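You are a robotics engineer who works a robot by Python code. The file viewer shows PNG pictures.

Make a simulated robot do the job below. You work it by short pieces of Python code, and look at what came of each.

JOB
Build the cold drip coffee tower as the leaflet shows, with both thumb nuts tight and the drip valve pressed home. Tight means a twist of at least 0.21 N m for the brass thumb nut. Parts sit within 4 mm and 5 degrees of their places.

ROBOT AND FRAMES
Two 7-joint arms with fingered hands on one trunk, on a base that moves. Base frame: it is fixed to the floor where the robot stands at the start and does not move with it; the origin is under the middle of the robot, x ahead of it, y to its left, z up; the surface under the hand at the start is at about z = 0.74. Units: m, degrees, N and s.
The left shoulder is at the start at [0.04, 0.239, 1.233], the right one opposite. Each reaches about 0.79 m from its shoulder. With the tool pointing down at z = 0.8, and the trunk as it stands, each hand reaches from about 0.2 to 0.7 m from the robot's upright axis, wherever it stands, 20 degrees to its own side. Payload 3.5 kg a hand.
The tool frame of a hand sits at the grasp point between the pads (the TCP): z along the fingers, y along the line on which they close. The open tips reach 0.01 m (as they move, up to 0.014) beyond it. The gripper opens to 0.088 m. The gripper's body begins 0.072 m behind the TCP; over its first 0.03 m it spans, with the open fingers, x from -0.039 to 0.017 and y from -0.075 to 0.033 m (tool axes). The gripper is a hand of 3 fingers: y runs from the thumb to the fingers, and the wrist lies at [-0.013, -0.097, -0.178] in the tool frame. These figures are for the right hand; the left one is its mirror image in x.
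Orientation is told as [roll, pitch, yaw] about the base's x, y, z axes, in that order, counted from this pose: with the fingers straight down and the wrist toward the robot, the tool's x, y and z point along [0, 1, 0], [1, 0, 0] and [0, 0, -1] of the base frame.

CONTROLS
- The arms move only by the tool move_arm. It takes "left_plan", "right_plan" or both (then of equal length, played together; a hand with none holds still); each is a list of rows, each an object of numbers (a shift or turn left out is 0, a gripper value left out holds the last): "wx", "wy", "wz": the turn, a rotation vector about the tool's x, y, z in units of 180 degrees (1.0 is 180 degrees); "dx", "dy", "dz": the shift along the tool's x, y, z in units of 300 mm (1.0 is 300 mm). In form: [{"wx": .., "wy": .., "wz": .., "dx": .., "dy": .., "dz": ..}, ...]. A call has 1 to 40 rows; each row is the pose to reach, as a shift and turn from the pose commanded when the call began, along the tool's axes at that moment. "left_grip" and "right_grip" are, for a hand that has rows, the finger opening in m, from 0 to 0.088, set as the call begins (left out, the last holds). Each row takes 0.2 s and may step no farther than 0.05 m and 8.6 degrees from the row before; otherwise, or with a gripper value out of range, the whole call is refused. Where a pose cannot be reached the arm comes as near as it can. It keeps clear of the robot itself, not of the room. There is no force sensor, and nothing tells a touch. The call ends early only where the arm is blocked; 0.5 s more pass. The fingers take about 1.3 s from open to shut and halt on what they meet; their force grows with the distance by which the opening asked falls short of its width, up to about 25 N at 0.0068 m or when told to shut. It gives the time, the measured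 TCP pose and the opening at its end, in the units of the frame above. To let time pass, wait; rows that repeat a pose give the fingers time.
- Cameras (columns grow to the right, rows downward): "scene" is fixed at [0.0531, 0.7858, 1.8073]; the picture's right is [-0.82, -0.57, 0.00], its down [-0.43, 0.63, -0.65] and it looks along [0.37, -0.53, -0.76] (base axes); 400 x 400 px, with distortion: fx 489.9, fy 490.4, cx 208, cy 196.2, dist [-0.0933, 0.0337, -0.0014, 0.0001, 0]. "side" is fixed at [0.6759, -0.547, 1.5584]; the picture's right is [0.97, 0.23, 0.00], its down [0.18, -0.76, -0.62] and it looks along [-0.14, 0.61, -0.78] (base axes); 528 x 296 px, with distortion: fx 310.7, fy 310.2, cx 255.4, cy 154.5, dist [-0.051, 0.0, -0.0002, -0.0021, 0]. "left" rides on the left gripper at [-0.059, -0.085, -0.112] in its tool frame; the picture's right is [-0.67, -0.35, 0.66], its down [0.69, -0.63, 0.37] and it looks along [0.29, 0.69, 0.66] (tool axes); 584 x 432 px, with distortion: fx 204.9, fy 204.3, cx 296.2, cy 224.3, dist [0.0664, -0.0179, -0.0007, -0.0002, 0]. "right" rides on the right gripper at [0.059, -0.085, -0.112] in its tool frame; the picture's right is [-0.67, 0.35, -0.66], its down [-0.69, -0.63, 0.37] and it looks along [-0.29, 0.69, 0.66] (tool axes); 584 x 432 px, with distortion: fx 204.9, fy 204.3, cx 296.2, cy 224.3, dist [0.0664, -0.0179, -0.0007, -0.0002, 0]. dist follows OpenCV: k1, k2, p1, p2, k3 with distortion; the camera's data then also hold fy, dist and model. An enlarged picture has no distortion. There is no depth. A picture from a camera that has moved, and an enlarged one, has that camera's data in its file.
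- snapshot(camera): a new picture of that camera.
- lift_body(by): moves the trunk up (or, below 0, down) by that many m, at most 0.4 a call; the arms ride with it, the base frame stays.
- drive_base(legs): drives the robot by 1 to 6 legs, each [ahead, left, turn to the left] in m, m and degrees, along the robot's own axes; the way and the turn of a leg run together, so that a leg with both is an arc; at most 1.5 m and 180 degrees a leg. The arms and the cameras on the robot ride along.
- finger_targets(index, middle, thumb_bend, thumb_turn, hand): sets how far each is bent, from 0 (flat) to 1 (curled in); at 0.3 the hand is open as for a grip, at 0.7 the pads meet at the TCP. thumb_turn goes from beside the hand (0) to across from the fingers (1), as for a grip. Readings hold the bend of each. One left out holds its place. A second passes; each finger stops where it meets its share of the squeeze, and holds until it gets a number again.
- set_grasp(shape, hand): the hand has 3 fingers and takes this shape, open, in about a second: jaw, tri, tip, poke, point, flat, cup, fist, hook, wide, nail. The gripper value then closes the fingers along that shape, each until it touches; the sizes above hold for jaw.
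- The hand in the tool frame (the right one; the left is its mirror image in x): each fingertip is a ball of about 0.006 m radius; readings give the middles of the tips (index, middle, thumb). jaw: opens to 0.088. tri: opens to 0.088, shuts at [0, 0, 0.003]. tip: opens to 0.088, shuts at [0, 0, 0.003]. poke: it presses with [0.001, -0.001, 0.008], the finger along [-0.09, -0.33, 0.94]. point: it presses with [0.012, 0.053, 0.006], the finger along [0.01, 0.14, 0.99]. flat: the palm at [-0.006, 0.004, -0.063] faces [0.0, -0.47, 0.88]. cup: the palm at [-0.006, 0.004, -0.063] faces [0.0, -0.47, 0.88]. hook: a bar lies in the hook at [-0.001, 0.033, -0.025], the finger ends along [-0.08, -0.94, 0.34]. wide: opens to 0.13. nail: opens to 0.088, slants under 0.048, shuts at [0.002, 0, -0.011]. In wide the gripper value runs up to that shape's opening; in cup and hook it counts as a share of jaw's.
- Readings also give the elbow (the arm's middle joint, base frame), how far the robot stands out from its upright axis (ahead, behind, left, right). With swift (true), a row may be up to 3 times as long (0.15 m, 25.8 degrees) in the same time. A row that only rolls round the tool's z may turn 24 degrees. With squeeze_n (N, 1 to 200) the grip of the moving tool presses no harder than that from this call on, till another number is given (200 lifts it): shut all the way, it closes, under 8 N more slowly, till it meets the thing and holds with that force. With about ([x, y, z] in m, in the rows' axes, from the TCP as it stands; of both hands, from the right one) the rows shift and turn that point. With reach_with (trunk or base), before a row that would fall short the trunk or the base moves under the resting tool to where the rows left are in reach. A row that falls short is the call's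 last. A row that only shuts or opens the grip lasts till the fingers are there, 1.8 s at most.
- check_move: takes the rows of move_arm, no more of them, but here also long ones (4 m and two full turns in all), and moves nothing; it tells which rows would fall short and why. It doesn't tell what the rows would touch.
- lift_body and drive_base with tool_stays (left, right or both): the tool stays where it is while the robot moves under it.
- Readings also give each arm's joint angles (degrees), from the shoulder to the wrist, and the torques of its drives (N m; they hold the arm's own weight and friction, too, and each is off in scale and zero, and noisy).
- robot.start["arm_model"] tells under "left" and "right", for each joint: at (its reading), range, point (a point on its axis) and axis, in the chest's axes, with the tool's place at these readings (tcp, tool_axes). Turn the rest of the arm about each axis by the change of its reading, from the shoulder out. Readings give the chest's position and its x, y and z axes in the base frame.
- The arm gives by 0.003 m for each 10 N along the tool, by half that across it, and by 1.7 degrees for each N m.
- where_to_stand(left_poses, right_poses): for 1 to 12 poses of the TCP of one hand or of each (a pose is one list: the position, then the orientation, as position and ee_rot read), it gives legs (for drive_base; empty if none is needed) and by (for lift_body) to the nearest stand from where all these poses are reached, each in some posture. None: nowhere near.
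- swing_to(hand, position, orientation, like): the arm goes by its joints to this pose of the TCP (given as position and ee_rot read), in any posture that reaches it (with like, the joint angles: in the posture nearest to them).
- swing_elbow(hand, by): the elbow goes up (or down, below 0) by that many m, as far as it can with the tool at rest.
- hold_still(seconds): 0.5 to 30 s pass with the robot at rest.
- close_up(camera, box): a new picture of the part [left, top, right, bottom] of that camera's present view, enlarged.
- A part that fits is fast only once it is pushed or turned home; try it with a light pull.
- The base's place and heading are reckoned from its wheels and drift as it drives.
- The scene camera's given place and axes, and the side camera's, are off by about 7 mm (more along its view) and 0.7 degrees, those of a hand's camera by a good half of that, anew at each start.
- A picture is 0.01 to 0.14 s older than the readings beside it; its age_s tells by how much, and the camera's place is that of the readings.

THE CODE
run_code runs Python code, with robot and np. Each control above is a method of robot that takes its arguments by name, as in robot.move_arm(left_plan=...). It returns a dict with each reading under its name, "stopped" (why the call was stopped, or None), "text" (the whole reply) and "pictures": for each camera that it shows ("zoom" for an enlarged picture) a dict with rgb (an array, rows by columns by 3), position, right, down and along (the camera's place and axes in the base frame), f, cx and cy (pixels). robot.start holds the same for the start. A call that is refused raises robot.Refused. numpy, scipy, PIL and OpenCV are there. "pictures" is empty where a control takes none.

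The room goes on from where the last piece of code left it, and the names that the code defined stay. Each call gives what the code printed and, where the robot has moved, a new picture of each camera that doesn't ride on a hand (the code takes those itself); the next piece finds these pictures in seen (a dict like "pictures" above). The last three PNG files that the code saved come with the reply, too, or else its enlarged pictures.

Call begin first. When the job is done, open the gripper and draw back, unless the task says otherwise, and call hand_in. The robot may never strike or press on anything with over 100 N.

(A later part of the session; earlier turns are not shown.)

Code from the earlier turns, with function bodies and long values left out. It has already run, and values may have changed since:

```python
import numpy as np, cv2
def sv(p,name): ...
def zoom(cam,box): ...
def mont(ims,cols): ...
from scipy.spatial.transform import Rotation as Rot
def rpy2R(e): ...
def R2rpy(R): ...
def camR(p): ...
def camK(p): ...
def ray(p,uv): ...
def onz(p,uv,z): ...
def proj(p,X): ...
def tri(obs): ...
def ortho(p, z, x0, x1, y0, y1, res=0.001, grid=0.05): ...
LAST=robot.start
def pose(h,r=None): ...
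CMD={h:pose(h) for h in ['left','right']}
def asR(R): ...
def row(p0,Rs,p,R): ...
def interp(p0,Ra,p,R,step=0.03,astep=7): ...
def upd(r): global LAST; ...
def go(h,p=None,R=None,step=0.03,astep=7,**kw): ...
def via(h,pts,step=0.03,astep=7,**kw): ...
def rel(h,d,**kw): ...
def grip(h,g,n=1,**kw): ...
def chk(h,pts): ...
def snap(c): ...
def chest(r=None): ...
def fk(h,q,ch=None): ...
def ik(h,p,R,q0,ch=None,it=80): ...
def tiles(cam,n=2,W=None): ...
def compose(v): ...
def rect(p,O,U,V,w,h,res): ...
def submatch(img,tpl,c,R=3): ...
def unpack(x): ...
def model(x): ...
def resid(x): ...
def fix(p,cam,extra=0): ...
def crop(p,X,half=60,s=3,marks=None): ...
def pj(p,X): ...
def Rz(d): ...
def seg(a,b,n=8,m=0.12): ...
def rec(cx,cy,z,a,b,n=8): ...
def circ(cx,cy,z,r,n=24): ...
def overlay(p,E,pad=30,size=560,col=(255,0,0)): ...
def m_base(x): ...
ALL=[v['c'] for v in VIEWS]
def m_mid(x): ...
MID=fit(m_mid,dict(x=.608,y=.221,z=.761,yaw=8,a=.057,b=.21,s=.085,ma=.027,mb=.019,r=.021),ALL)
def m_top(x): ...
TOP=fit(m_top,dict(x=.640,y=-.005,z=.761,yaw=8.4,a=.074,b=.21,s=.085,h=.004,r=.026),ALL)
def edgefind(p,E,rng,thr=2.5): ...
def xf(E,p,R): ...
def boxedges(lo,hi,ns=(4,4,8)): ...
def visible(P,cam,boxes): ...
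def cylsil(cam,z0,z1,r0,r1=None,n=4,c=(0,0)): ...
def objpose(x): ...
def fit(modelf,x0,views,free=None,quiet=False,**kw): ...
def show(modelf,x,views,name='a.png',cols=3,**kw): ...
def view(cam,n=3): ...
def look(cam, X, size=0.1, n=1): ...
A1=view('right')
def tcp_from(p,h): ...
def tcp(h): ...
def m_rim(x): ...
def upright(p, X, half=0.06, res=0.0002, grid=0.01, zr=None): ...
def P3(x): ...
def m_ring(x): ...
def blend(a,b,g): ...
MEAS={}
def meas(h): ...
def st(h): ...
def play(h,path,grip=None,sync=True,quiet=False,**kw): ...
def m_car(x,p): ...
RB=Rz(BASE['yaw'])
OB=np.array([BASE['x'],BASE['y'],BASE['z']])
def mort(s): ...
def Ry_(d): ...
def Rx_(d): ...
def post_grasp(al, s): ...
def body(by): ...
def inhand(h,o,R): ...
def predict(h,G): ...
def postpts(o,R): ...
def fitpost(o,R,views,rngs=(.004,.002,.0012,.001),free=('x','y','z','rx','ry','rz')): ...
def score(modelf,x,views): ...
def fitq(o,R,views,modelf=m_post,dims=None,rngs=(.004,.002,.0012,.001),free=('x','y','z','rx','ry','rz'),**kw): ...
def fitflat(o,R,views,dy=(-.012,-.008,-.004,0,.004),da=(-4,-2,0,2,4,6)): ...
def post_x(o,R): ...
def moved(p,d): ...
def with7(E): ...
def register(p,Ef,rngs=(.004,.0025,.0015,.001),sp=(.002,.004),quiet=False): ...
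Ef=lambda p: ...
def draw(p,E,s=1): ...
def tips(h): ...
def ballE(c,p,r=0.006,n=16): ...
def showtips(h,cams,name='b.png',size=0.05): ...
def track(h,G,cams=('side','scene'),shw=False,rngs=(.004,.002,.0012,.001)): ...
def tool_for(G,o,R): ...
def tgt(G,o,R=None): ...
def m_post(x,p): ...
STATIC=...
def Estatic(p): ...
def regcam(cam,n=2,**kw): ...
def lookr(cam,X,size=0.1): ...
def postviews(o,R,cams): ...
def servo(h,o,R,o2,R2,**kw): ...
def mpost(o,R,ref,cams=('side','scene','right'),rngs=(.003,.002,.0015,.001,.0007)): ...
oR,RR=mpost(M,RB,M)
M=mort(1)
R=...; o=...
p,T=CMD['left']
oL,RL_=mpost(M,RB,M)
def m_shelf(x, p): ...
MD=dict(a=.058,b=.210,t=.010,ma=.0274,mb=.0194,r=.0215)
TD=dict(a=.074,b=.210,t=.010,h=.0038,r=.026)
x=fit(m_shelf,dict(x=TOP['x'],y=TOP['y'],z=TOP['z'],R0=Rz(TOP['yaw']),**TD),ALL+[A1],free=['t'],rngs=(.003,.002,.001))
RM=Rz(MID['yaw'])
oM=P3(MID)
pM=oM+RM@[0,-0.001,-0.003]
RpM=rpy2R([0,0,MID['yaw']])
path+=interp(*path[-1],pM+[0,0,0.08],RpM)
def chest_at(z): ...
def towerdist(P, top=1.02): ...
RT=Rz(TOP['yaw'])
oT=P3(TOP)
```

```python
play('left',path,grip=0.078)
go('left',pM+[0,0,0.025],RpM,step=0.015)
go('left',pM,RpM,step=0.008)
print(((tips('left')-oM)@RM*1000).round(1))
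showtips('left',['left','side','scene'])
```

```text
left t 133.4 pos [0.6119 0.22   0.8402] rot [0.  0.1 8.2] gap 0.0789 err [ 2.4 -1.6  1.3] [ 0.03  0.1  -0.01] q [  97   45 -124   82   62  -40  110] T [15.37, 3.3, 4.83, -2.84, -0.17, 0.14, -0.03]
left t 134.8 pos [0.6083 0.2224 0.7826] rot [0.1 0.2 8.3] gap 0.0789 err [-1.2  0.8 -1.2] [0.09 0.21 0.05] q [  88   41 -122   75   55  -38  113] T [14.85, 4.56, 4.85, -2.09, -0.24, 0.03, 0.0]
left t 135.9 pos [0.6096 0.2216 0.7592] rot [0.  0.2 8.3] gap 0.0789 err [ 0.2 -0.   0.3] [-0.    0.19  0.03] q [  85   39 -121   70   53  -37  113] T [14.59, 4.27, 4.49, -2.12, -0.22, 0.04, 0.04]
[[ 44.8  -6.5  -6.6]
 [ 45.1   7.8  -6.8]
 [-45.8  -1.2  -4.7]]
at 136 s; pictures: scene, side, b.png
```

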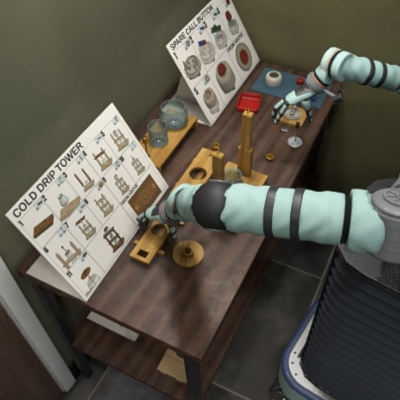

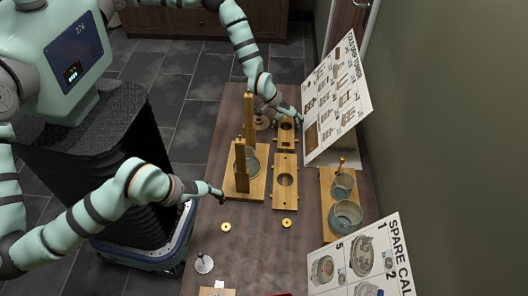

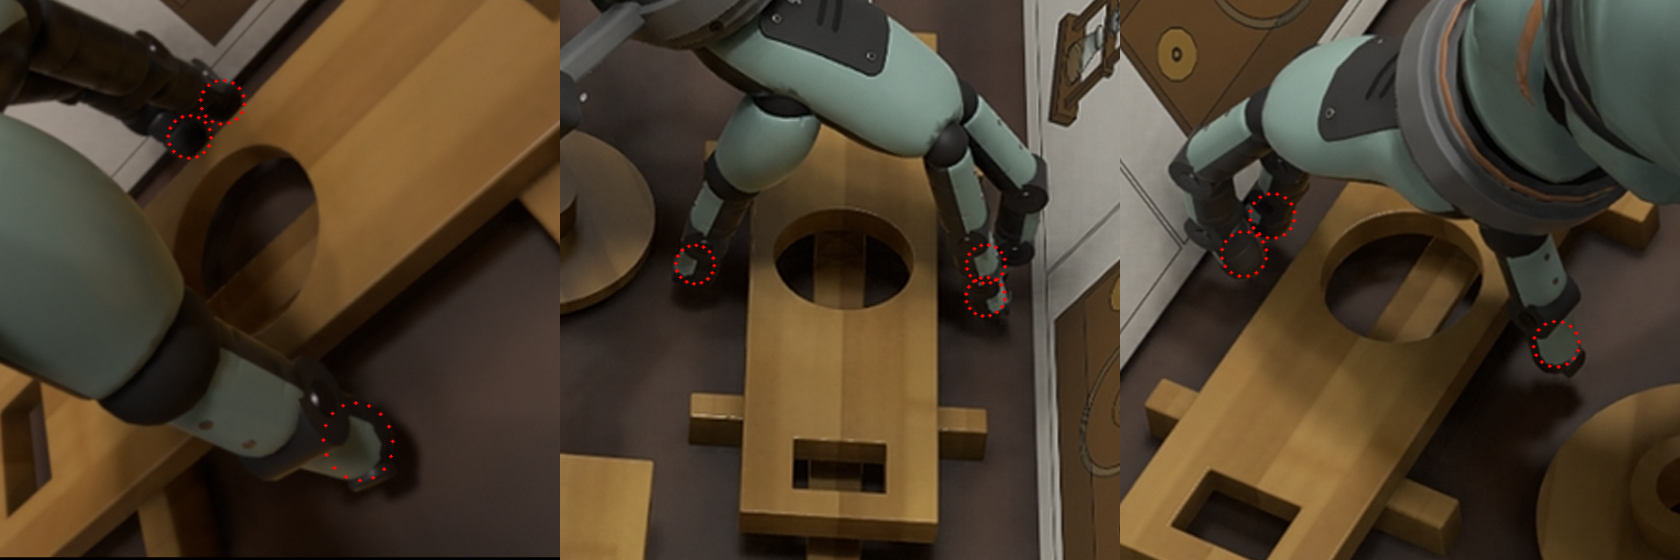

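```python
rel('left',[0,0.0003,0.0008],sync=False,quiet=True)
grip('left',0.0,squeeze_n=12)
print(((tips('left')-oM)@RM*1000).round(1))
GS=inhand('left',oM,RM)
rel('left',[0,0,0.010],step=0.004)
def shelfviews(o,R,cams):
    return [lookr(c,[o+R@[0,s*0.01,0],o+R@[0,s*0.105,0]],0.07) for c in cams for s in (1,-1)]
def mshelf(o,R,dims,ref=None,cams=('side','scene'),rngs=(.003,.002,.0015,.001,.0007),h=None):
    L=shelfviews(o,R,cams); x=fitq(o,R,L,modelf=m_shelf,dims=dims,rngs=rngs); o,R=objpose(x); ref=OB if ref is None else ref
    print('shelf off mm',(RB.T@(o-ref)*1000).round(1),'deg',(RB.T@np.degrees(Rot.from_matrix(R@RB.T).as_rotvec())).round(2),'score',round(score(m_shelf,x,L),2))
    if h: print('  tips',((tips(h)-o)@R*1000).round(1).tolist())
    sv(mont([draw(p,m_shelf(x,p)) for p in L],2 if len(L)==4 else 3),'a.png'); return o,R
o,R=mshelf(*predict('left',GS),MD,oM,h='left')
upd(robot.hold_still(seconds=2)); st('left')
o,R=mshelf(o,R,MD,oM,h='left'); GS=inhand('left',o,R)
```

```text
left t 137.9 pos [0.6102 0.222  0.7596] rot [0.1 0.2 8.2] gap 0.0529 err [ 0.6  0.1 -0.4] [ 0.04  0.02 -0.05] q [  85   39 -121   70   53  -37  113] T [14.68, 3.85, 4.94, -2.54, -0.25, 0.1, 0.01]
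[[ 33.5  -5.6  -5.9]
 [ 33.6   8.4  -5. ]
 [-32.5  -0.6  -4.2]]
left t 138.9 pos [0.6084 0.2214 0.7694] rot [0.  0.1 8.2] gap 0.0517 err [-1.2 -0.6 -0.6] [-0.01 -0.04 -0.1 ] q [  87   40 -122   73   54  -37  114] T [15.42, 3.93, 4.68, -2.54, -0.09, 0.18, -0.05]
shelf off mm [0.5 0.3 9.1] deg [0.   0.06 2.4 ] score 0.46
  tips [[30.1, -6.5, -4.6], [30.1, 7.8, -4.8], [-34.4, -0.7, -3.7]]
left t 140.9 pos [0.6083 0.2212 0.769 ] rot [0.  0.2 8.2] gap 0.0517 err [-0.3 -0.3 -0.5] [-0.01  0.05 -0.02] q [  87   40 -122   73   54  -37  114] T [15.37, 4.16, 4.74, -2.19, -0.18, 0.07, -0.01]
shelf off mm [0.4 0.4 8.7] deg [-0.    0.24  1.86] score 0.48
  tips [[30.2, -6.5, -4.6], [30.0, 7.8, -4.8], [-34.4, -1.3, -3.8]]
at 141 s; pictures: scene, side, a.png
```

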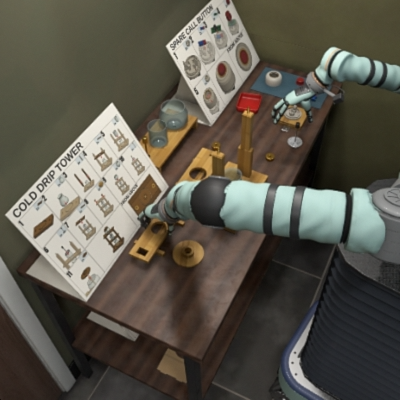

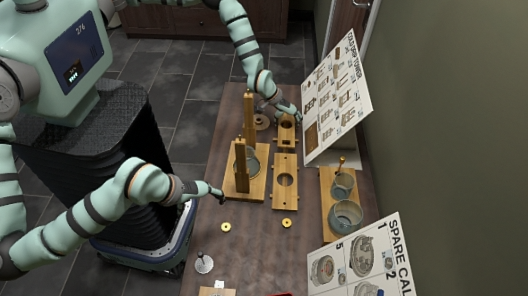

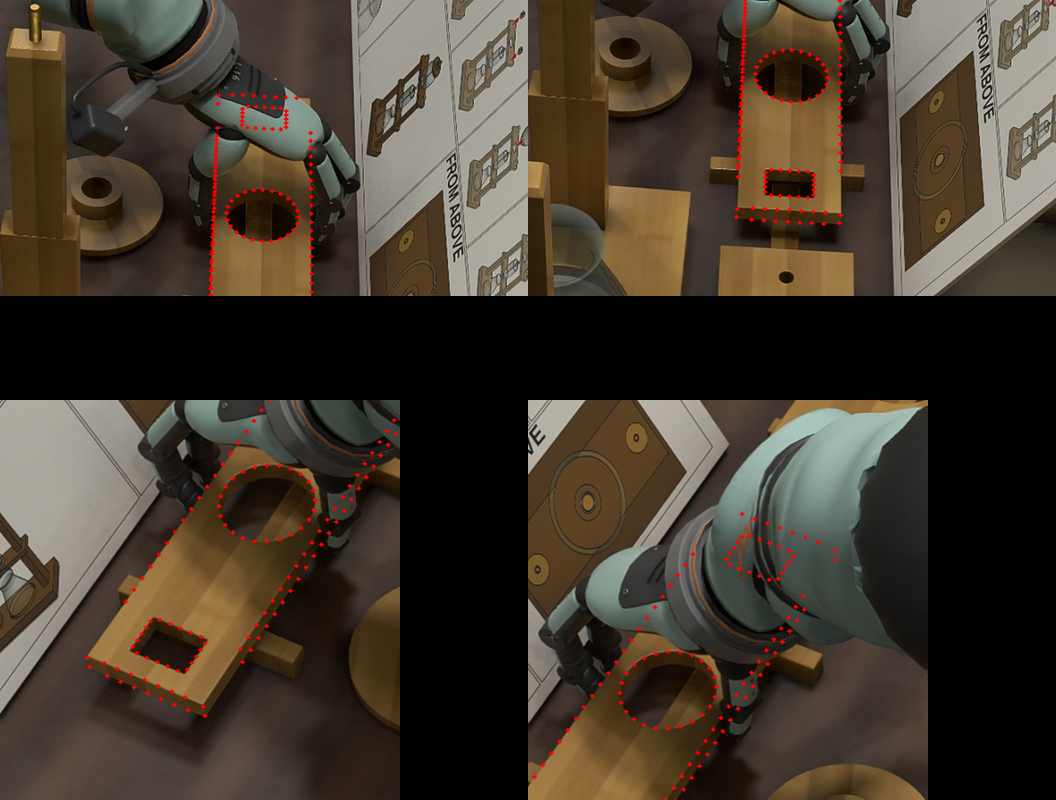

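```python
del STATIC['mid']
STATIC['postL']=lambda p:m_post(post_x(oL,RL_),p); STATIC['postR']=lambda p:m_post(post_x(oR,RR),p)
OC=(oL+oR)/2; OC[2]=OB[2]; d=oL-oR; RC_=Rz(np.degrees(np.arctan2(-d[0],d[1]))); print(OC,np.linalg.norm(d),np.degrees(np.arctan2(-d[0],d[1])))
c=CMD['left']
pts=[(c[0]+[0,0,0.10],c[1]),(c[0]+[-0.02,0.02,0.28],c[1]),tgt(GS,OC+[0,0,0.282],RC_)]
def mkpath(h,pts,step=0.02,astep=6):
    path=[];c=CMD[h]
    for p_,T_ in pts:
        p_=c[0] if p_ is None else np.array(p_,float); T_=c[1] if T_ is None else asR(T_)
        path+=interp(*c,p_,T_,step=step,astep=astep); c=(p_,T_)
    return path
def reachable(h,path):
    if len(path)>40: path=[path[int(i)] for i in np.linspace(0,len(path)-1,40)]
    p0,Ra=CMD[h]; r=robot.check_move(**{h+'_plan':[row(p0,Ra,np.array(p,float),asR(R)) for p,R in path]})
    ok='every row' in r['text']
    if not ok: print(r['text'])
    return ok
path=mkpath('left',pts)
if reachable('left',path+mkpath('left',[pts[-1]])[-1:]+[tgt(GS,OC+[0,0,z],RC_) for z in (0.24,0.2,0.16,0.115)]):
    play('left',path)
    o,R=mshelf(*predict('left',GS),MD,OC,h='left',rngs=(.005,.003,.002,.0015,.001,.0007))
```

```text
[0.5162 0.0074 0.7659] 0.16957574676679613 6.670040738077078
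left t 147.1 pos [0.5153 0.0041 1.0451] rot [-0.2 -0.3  6.8] gap 0.0514 err [ 0.4 -1.4 -1.2] [-0.14 -0.28  0.33] q [ 130   33 -115  101   99  -66  123] T [12.92, 4.69, 4.98, -3.38, -0.33, 0.07, -0.04]
shelf off mm [ -0.4  -1.3 282.2] deg [-0.34 -0.05  0.39] score 0.39
  tips [[30.8, -6.5, -5.8], [30.6, 7.8, -6.0], [-33.8, -1.5, -5.3]]
at 147 s; pictures: scene, side, a.png
```

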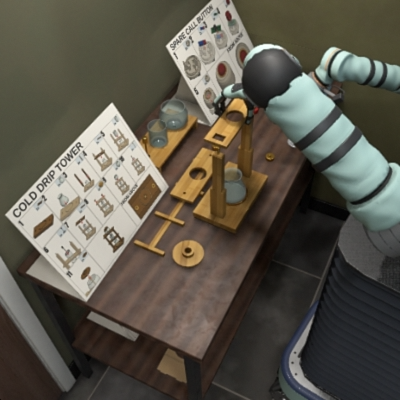

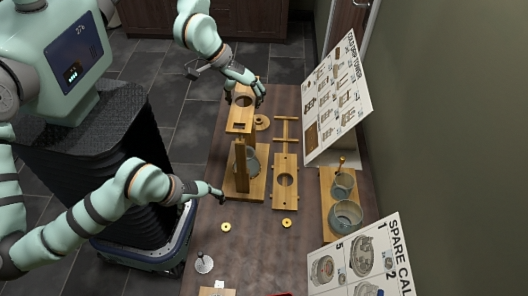

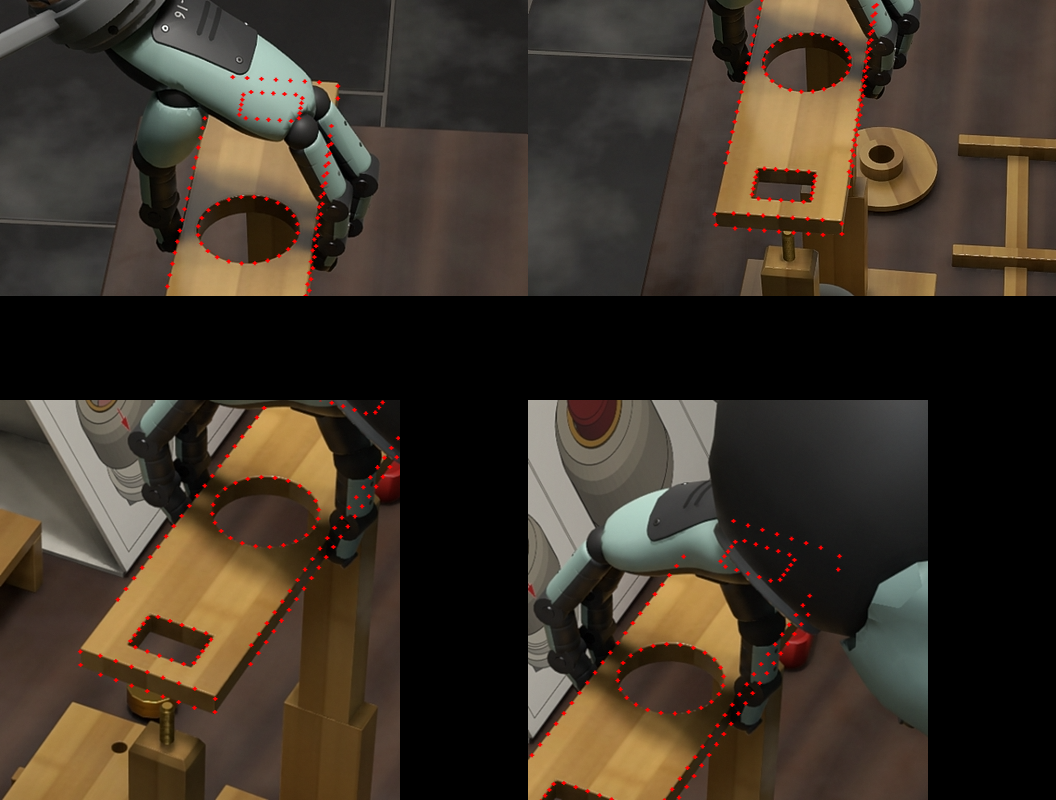

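```python
servo('left',o,R,OC+[0,0,0.243],RC_,step=0.008)
o,R=mshelf(OC+[0,0,0.243],RC_,MD,OC,h='left',cams=('side','scene','right'))
servo('left',o,R,OC+[0,0,0.240],RC_)
o,R=mshelf(OC+[0,0,0.240],RC_,MD,OC,h='left',cams=('side','scene','right'))
print(LAST['left_elbow'],fk('left',LAST['left_joint angles'])[2][3:])
```

```text
left t 148.7 pos [0.5139 0.006  1.0069] rot [ 0.3 -0.6  6.4] gap 0.0513 err [-1.5  0.2  0.8] [ 0.13 -0.35 -0.18] q [ 127   31 -117  102   93  -65  128] T [13.54, 4.76, 4.85, -3.59, -0.32, 0.04, -0.03]
shelf off mm [ -1.7  -0.4 243.6] deg [ 0.16 -0.28  0.7 ] score 0.29
  tips [[30.9, -5.8, -5.4], [30.9, 8.5, -5.6], [-33.3, -1.3, -4.6]]
left t 149.6 pos [0.5166 0.0073 1.0035] rot [ 0.1 -0.   5.9] gap 0.0513 err [-0.4  0.9  1.1] [ 0.04 -0.07 -0.21] q [ 126   31 -117  101   92  -64  126] T [13.26, 4.45, 5.24, -3.39, -0.31, 0.03, -0.01]
shelf off mm [  0.4   0.4 240. ] deg [ 0.03  0.15 -0.02] score 0.3
  tips [[31.7, -5.6, -5.2], [31.7, 8.7, -5.4], [-32.2, 0.1, -3.9]]
[0.3271, 0.2304, 1.3498] [[0.3277 0.2275 1.3477]
 [0.3734 0.1562 1.3027]
 [0.415  0.0099 1.1817]
 [0.448  0.0134 1.1378]]
at 150 s; pictures: scene, side, a.png
```

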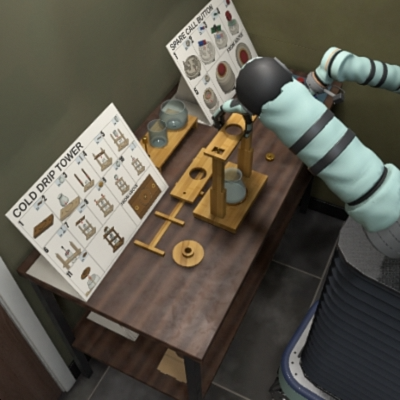

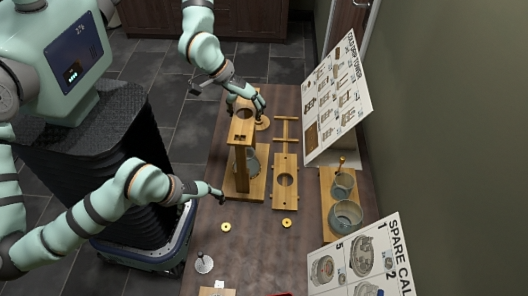

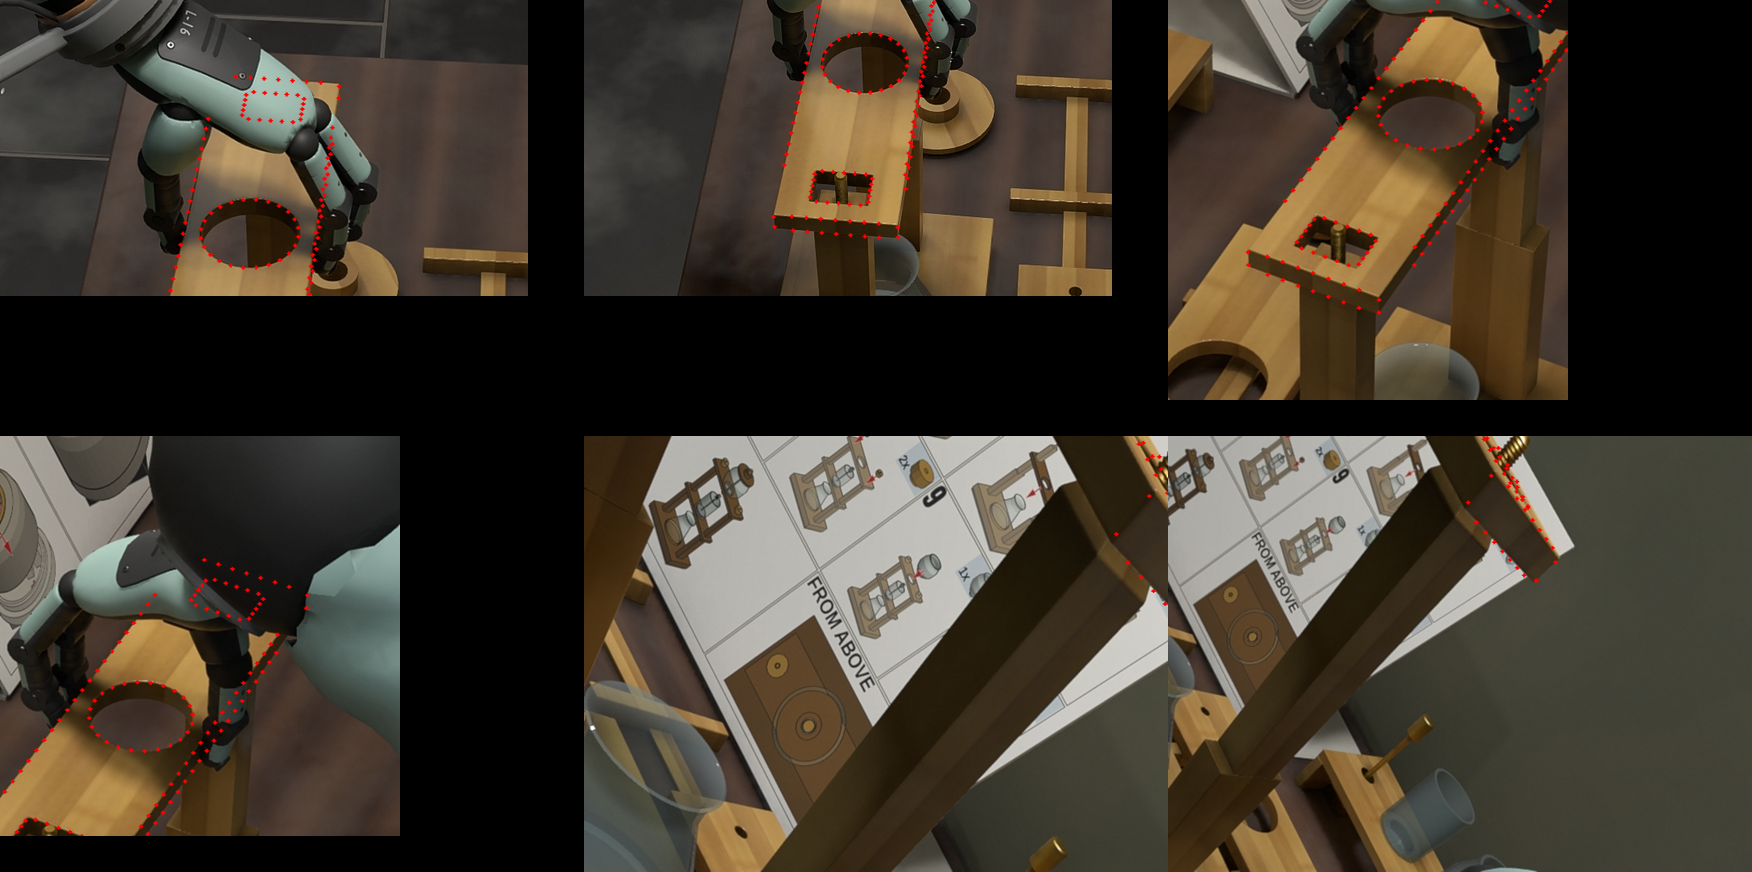

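```python
rel('left',[-0.0003,-0.0004,-0.015],step=0.002,sync=False)
o,R=mshelf(o+[0,0,-0.015],R,MD,OC,h='left')
if abs(o[2]-OC[2]-0.225)<0.002:
    servo('left',o,R,OC+[0,0,0.19],RC_,step=0.004)
    o,R=mshelf(OC+[0,0,0.19],RC_,MD,OC,h='left')
```

```text
left t 151.5 pos [0.5163 0.0062 0.9885] rot [0.1 0.  5.9] gap 0.0513 err [-0.5  0.2  1. ] [ 0.11 -0.04 -0.19] q [ 124   30 -117  101   90  -64  128] T [13.43, 4.25, 5.19, -3.28, -0.34, 0.02, -0.03]
shelf off mm [  0.3  -0.2 225.4] deg [ 0.57  0.16 -0.28] score 0.39
  tips [[31.4, -5.9, -5.7], [31.2, 8.4, -6.0], [-32.6, -0.6, -4.4]]
left t 153.6 pos [0.5158 0.0074 0.9538] rot [-0.2 -0.3  6.4] gap 0.0513 err [-0.7  1.4  1.7] [ 0.38 -0.19 -0.13] q [ 120   28 -119  100   85  -63  133] T [14.06, 4.34, 5.0, -2.88, -0.36, -0.02, 0.03]
shelf off mm [  0.3   0.2 189.8] deg [-0.15 -0.02  0.26] score 0.36
  tips [[31.0, -5.0, -4.7], [30.9, 9.4, -4.9], [-33.0, 0.4, -3.5]]
at 154 s; pictures: scene, side, a.png
```

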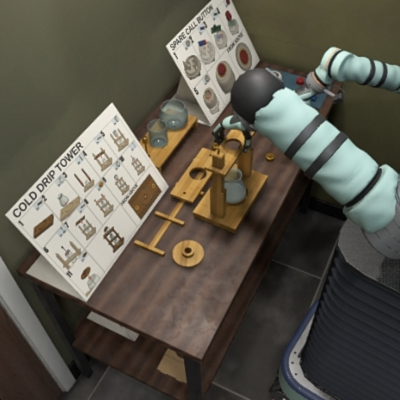

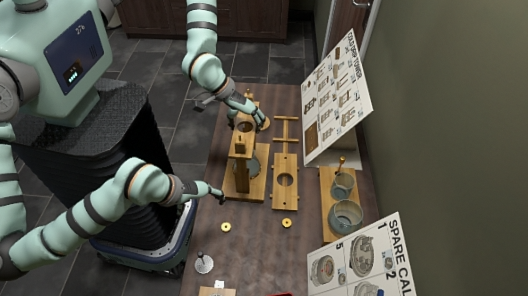

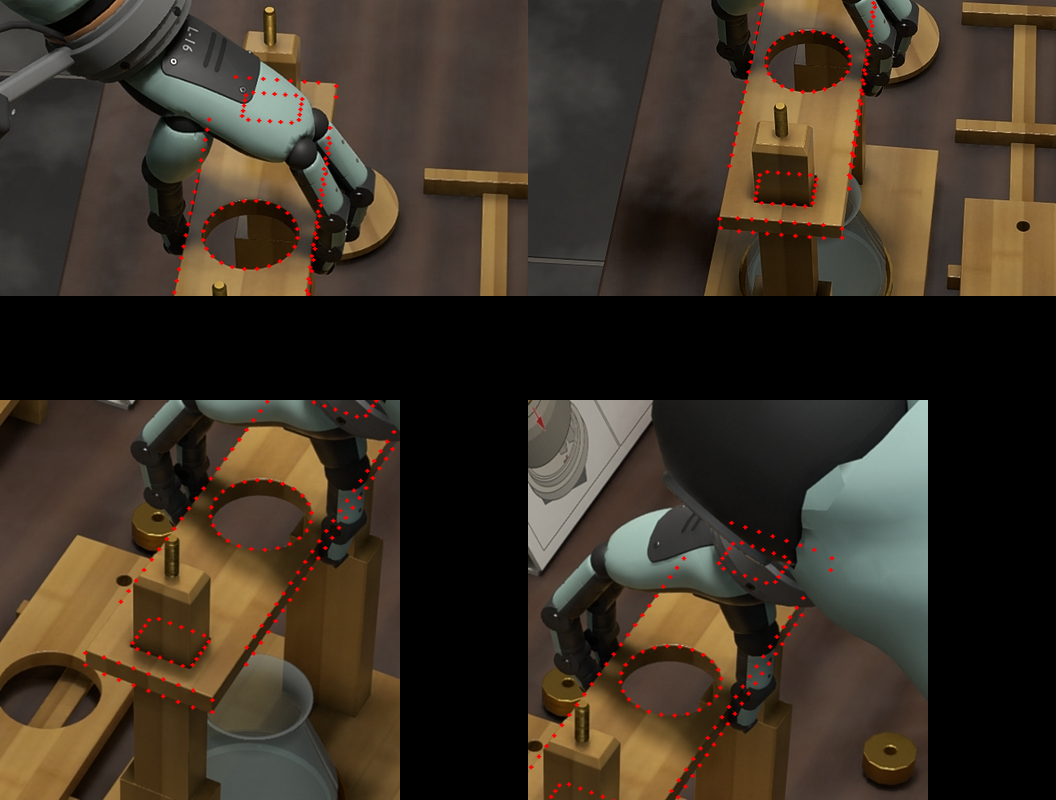

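```python
servo('left',o,R,OC+[0,-0.0003,0.15],RC_,step=0.004)
o,R=mshelf(OC+[0,0,0.15],RC_,MD,OC,h='left')
if abs(o[2]-OC[2]-0.15)<0.003:
    servo('left',o,R,OC+[0,0,0.119],RC_,step=0.004)
    o,R=mshelf(OC+[0,0,0.119],RC_,MD,OC,h='left')
    servo('left',o,R,OC+[0,0,0.1138],RC_,step=0.002)
    o,R=mshelf(OC+[0,0,0.115],RC_,MD,OC,h='left')
```

```text
left t 156.1 pos [0.5158 0.006  0.912 ] rot [-0.2 -0.3  6.4] gap 0.0513 err [-0.3  0.5 -0.3] [ 0.14 -0.17 -0.1 ] q [ 115   24 -120   97   79  -62  137] T [13.73, 3.99, 5.0, -2.87, -0.36, 0.04, -0.02]
shelf off mm [  0.1  -0.2 149.6] deg [0.13 0.47 0.3 ] score 0.3
  tips [[31.2, -6.0, -6.1], [32.6, 9.3, -5.6], [-32.8, -0.6, -5.4]]
left t 158.0 pos [0.5151 0.0068 0.8829] rot [-0.3 -0.9  6.4] gap 0.0513 err [-1.   1.1  1.2] [ 0.21 -0.32  0.04] q [ 111   22 -121   95   74  -63  140] T [14.83, 4.69, 4.74, -2.06, -0.4, -0.15, 0.08]
shelf off mm [  0.    0.  119.1] deg [ 0.02 -1.38 -0.21] score 0.28
  tips [[30.5, -5.1, -5.3], [30.1, 8.6, -5.7], [-33.5, -0.2, -3.3]]
left t 159.0 pos [0.5161 0.0064 0.8786] rot [-0.3  0.5  6.5] gap 0.0513 err [0.  0.6 2.3] [ 0.25 -0.29 -0.33] q [ 110   22 -121   94   76  -62  138] T [12.8, 2.9, 4.55, -1.16, 0.02, 0.31, 0.01]
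shelf off mm [ -0.3  -0.2 115.2] deg [-0.06  0.17 -0.16] score 0.29
  tips [[31.7, -5.4, -5.5], [31.4, 8.3, -6.0], [-32.3, -0.6, -3.7]]
at 159 s; pictures: scene, side, a.png
```

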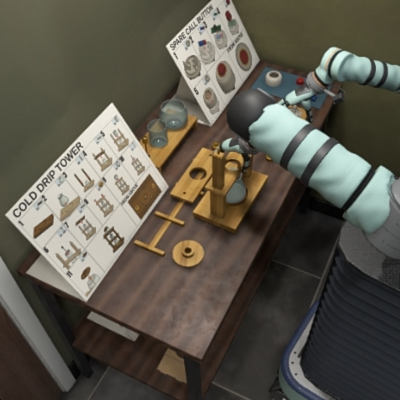

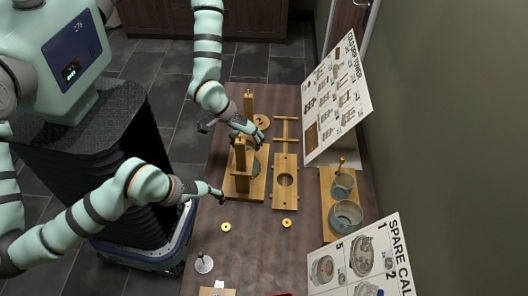

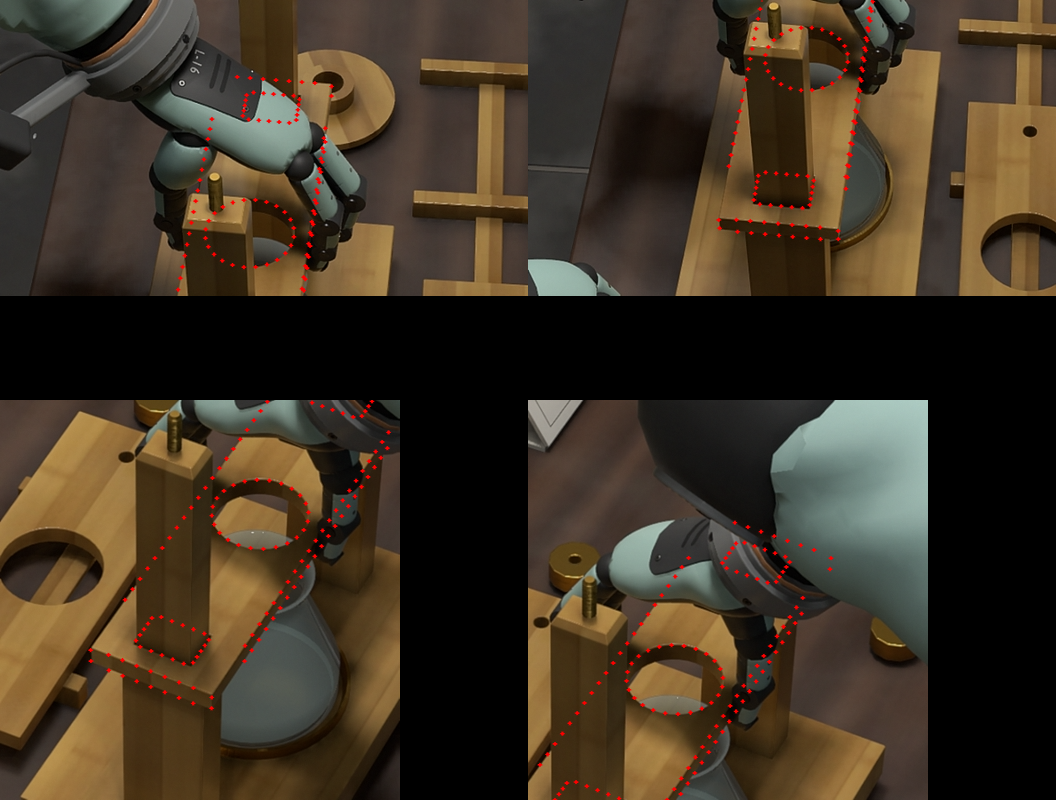

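```python
rel('left',[0,0,0.001],sync=False,quiet=True)
grip('left',0.078)
CMD['left']=blend(CMD['left'],MEAS['left'],0.8)
path=mkpath('left',[(CMD['left'][0]+[0,0,0.05],None),(CMD['left'][0]+[0,0,0.17],None),([0.46,0.27,1.05],None)])
if reachable('left',path): play('left',path)
oS,RS=mshelf(OC+[0,0,0.115],RC_,MD,OC)
r=upd(robot.swing_elbow(hand='left',by=-0.25)); print(r['stopped'],r['left_elbow']); st('left'); CMD['left']=MEAS['left']
```

```text
left t 160.7 pos [0.5163 0.0069 0.8792] rot [-0.4  0.7  6.5] gap 0.0779 err [0.3 1.2 1.9] [ 0.18 -0.14 -0.34] q [ 110   22 -121   94   76  -62  138] T [13.99, 4.21, 4.89, -2.5, -0.2, 0.0, 0.01]
left t 165.8 pos [0.4589 0.2727 1.0489] rot [-0.6  0.6  6.4] gap 0.0779 err [-1.1  2.7 -1.1] [-0.19 -0.15 -0.14] q [ 127   87 -125  129   82  -62   99] T [9.06, -2.43, 5.83, -2.59, -0.21, 0.12, 0.01]
shelf off mm [ -0.2  -0.1 115.2] deg [ 0.02  0.28 -0.22] score 0.22
None [0.2117, 0.4774, 1.0919]
left t 168.1 pos [0.4595 0.2719 1.0495] rot [-0.5  0.7  6.6] gap 0.0779 err [ 0.4 -0.2  0.4] [0.04 0.1  0.13] q [  42   62  -14  128   97 -126  100] T [9.82, 6.86, 5.83, 0.5, -0.31, 0.13, 0.0]
at 168 s; pictures: scene, side, a.png
```

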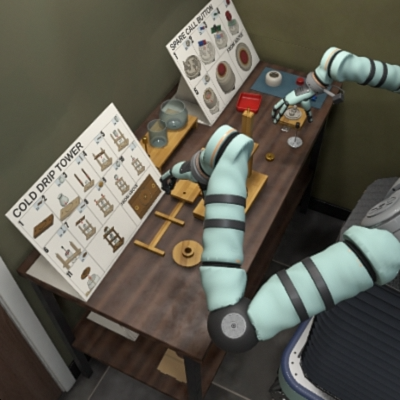

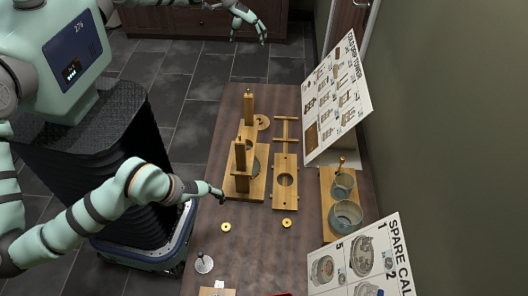

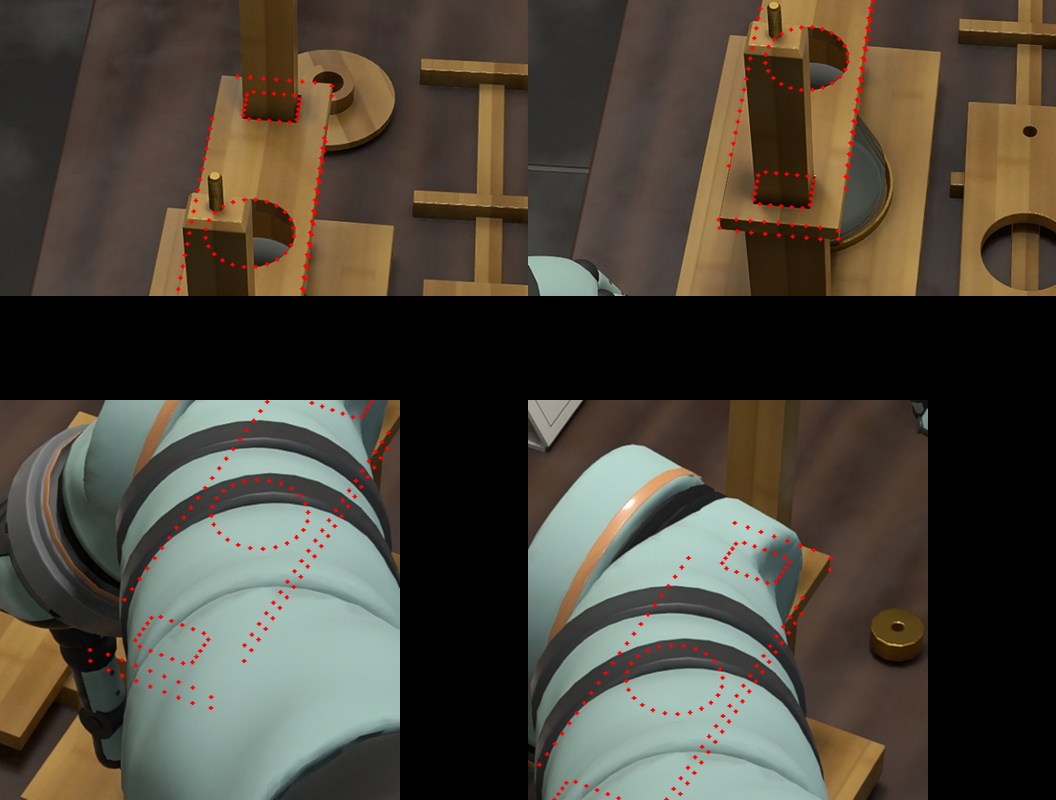

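```python
go('left',[0.38,0.34,0.90],[0,0,-50],grip=0.088)
print(LAST['stands out'])
sv(mont([ortho(ALL[15],0.0,-0.3,1.0,-1.0,0.6,0.002,grid=0.1),ortho(ALL[16],0.0,-0.3,1.0,-1.0,0.6,0.002,grid=0.1),ortho(ALL[15],0.738,-0.3,1.0,-1.0,0.6,0.002,grid=0.1),ortho(ALL[2],0.0,-0.3,1.0,-1.0,0.6,0.002,grid=0.1)],2),'a.png')
sv(ALL[15],'b.png')
print(robot.where_to_stand(right_poses=[[0.81,-0.032,0.83,0,0,45],[0.80,0.045,0.85,0,0,55],[0.8225,-0.129,0.84,0,0,30],[0.652,-0.07,0.76,0,0,98],[0.516,0.008,1.15,0,0,30],[0.475,-0.30,0.82,0,0,20]])['text'])
```

```text
left t 171.0 pos [0.3784 0.337  0.8997] rot [ -0.   -0.  -49.8] gap 0.0834 err [-1.6 -3.  -0.3] [-0.07  0.01  0.21] q [   3   43   14  118  104 -105    0] T [5.64, 7.64, 5.37, 3.14, 0.31, 0.48, 0.06]
[0.52, 0.23, 0.521, 0.531]
legs: [[0.15, 0.075, 0.0], [0.0, 0.0, 15.0]]
by: -0.1
at 171 s; pictures: scene, side, a.png, b.png
```

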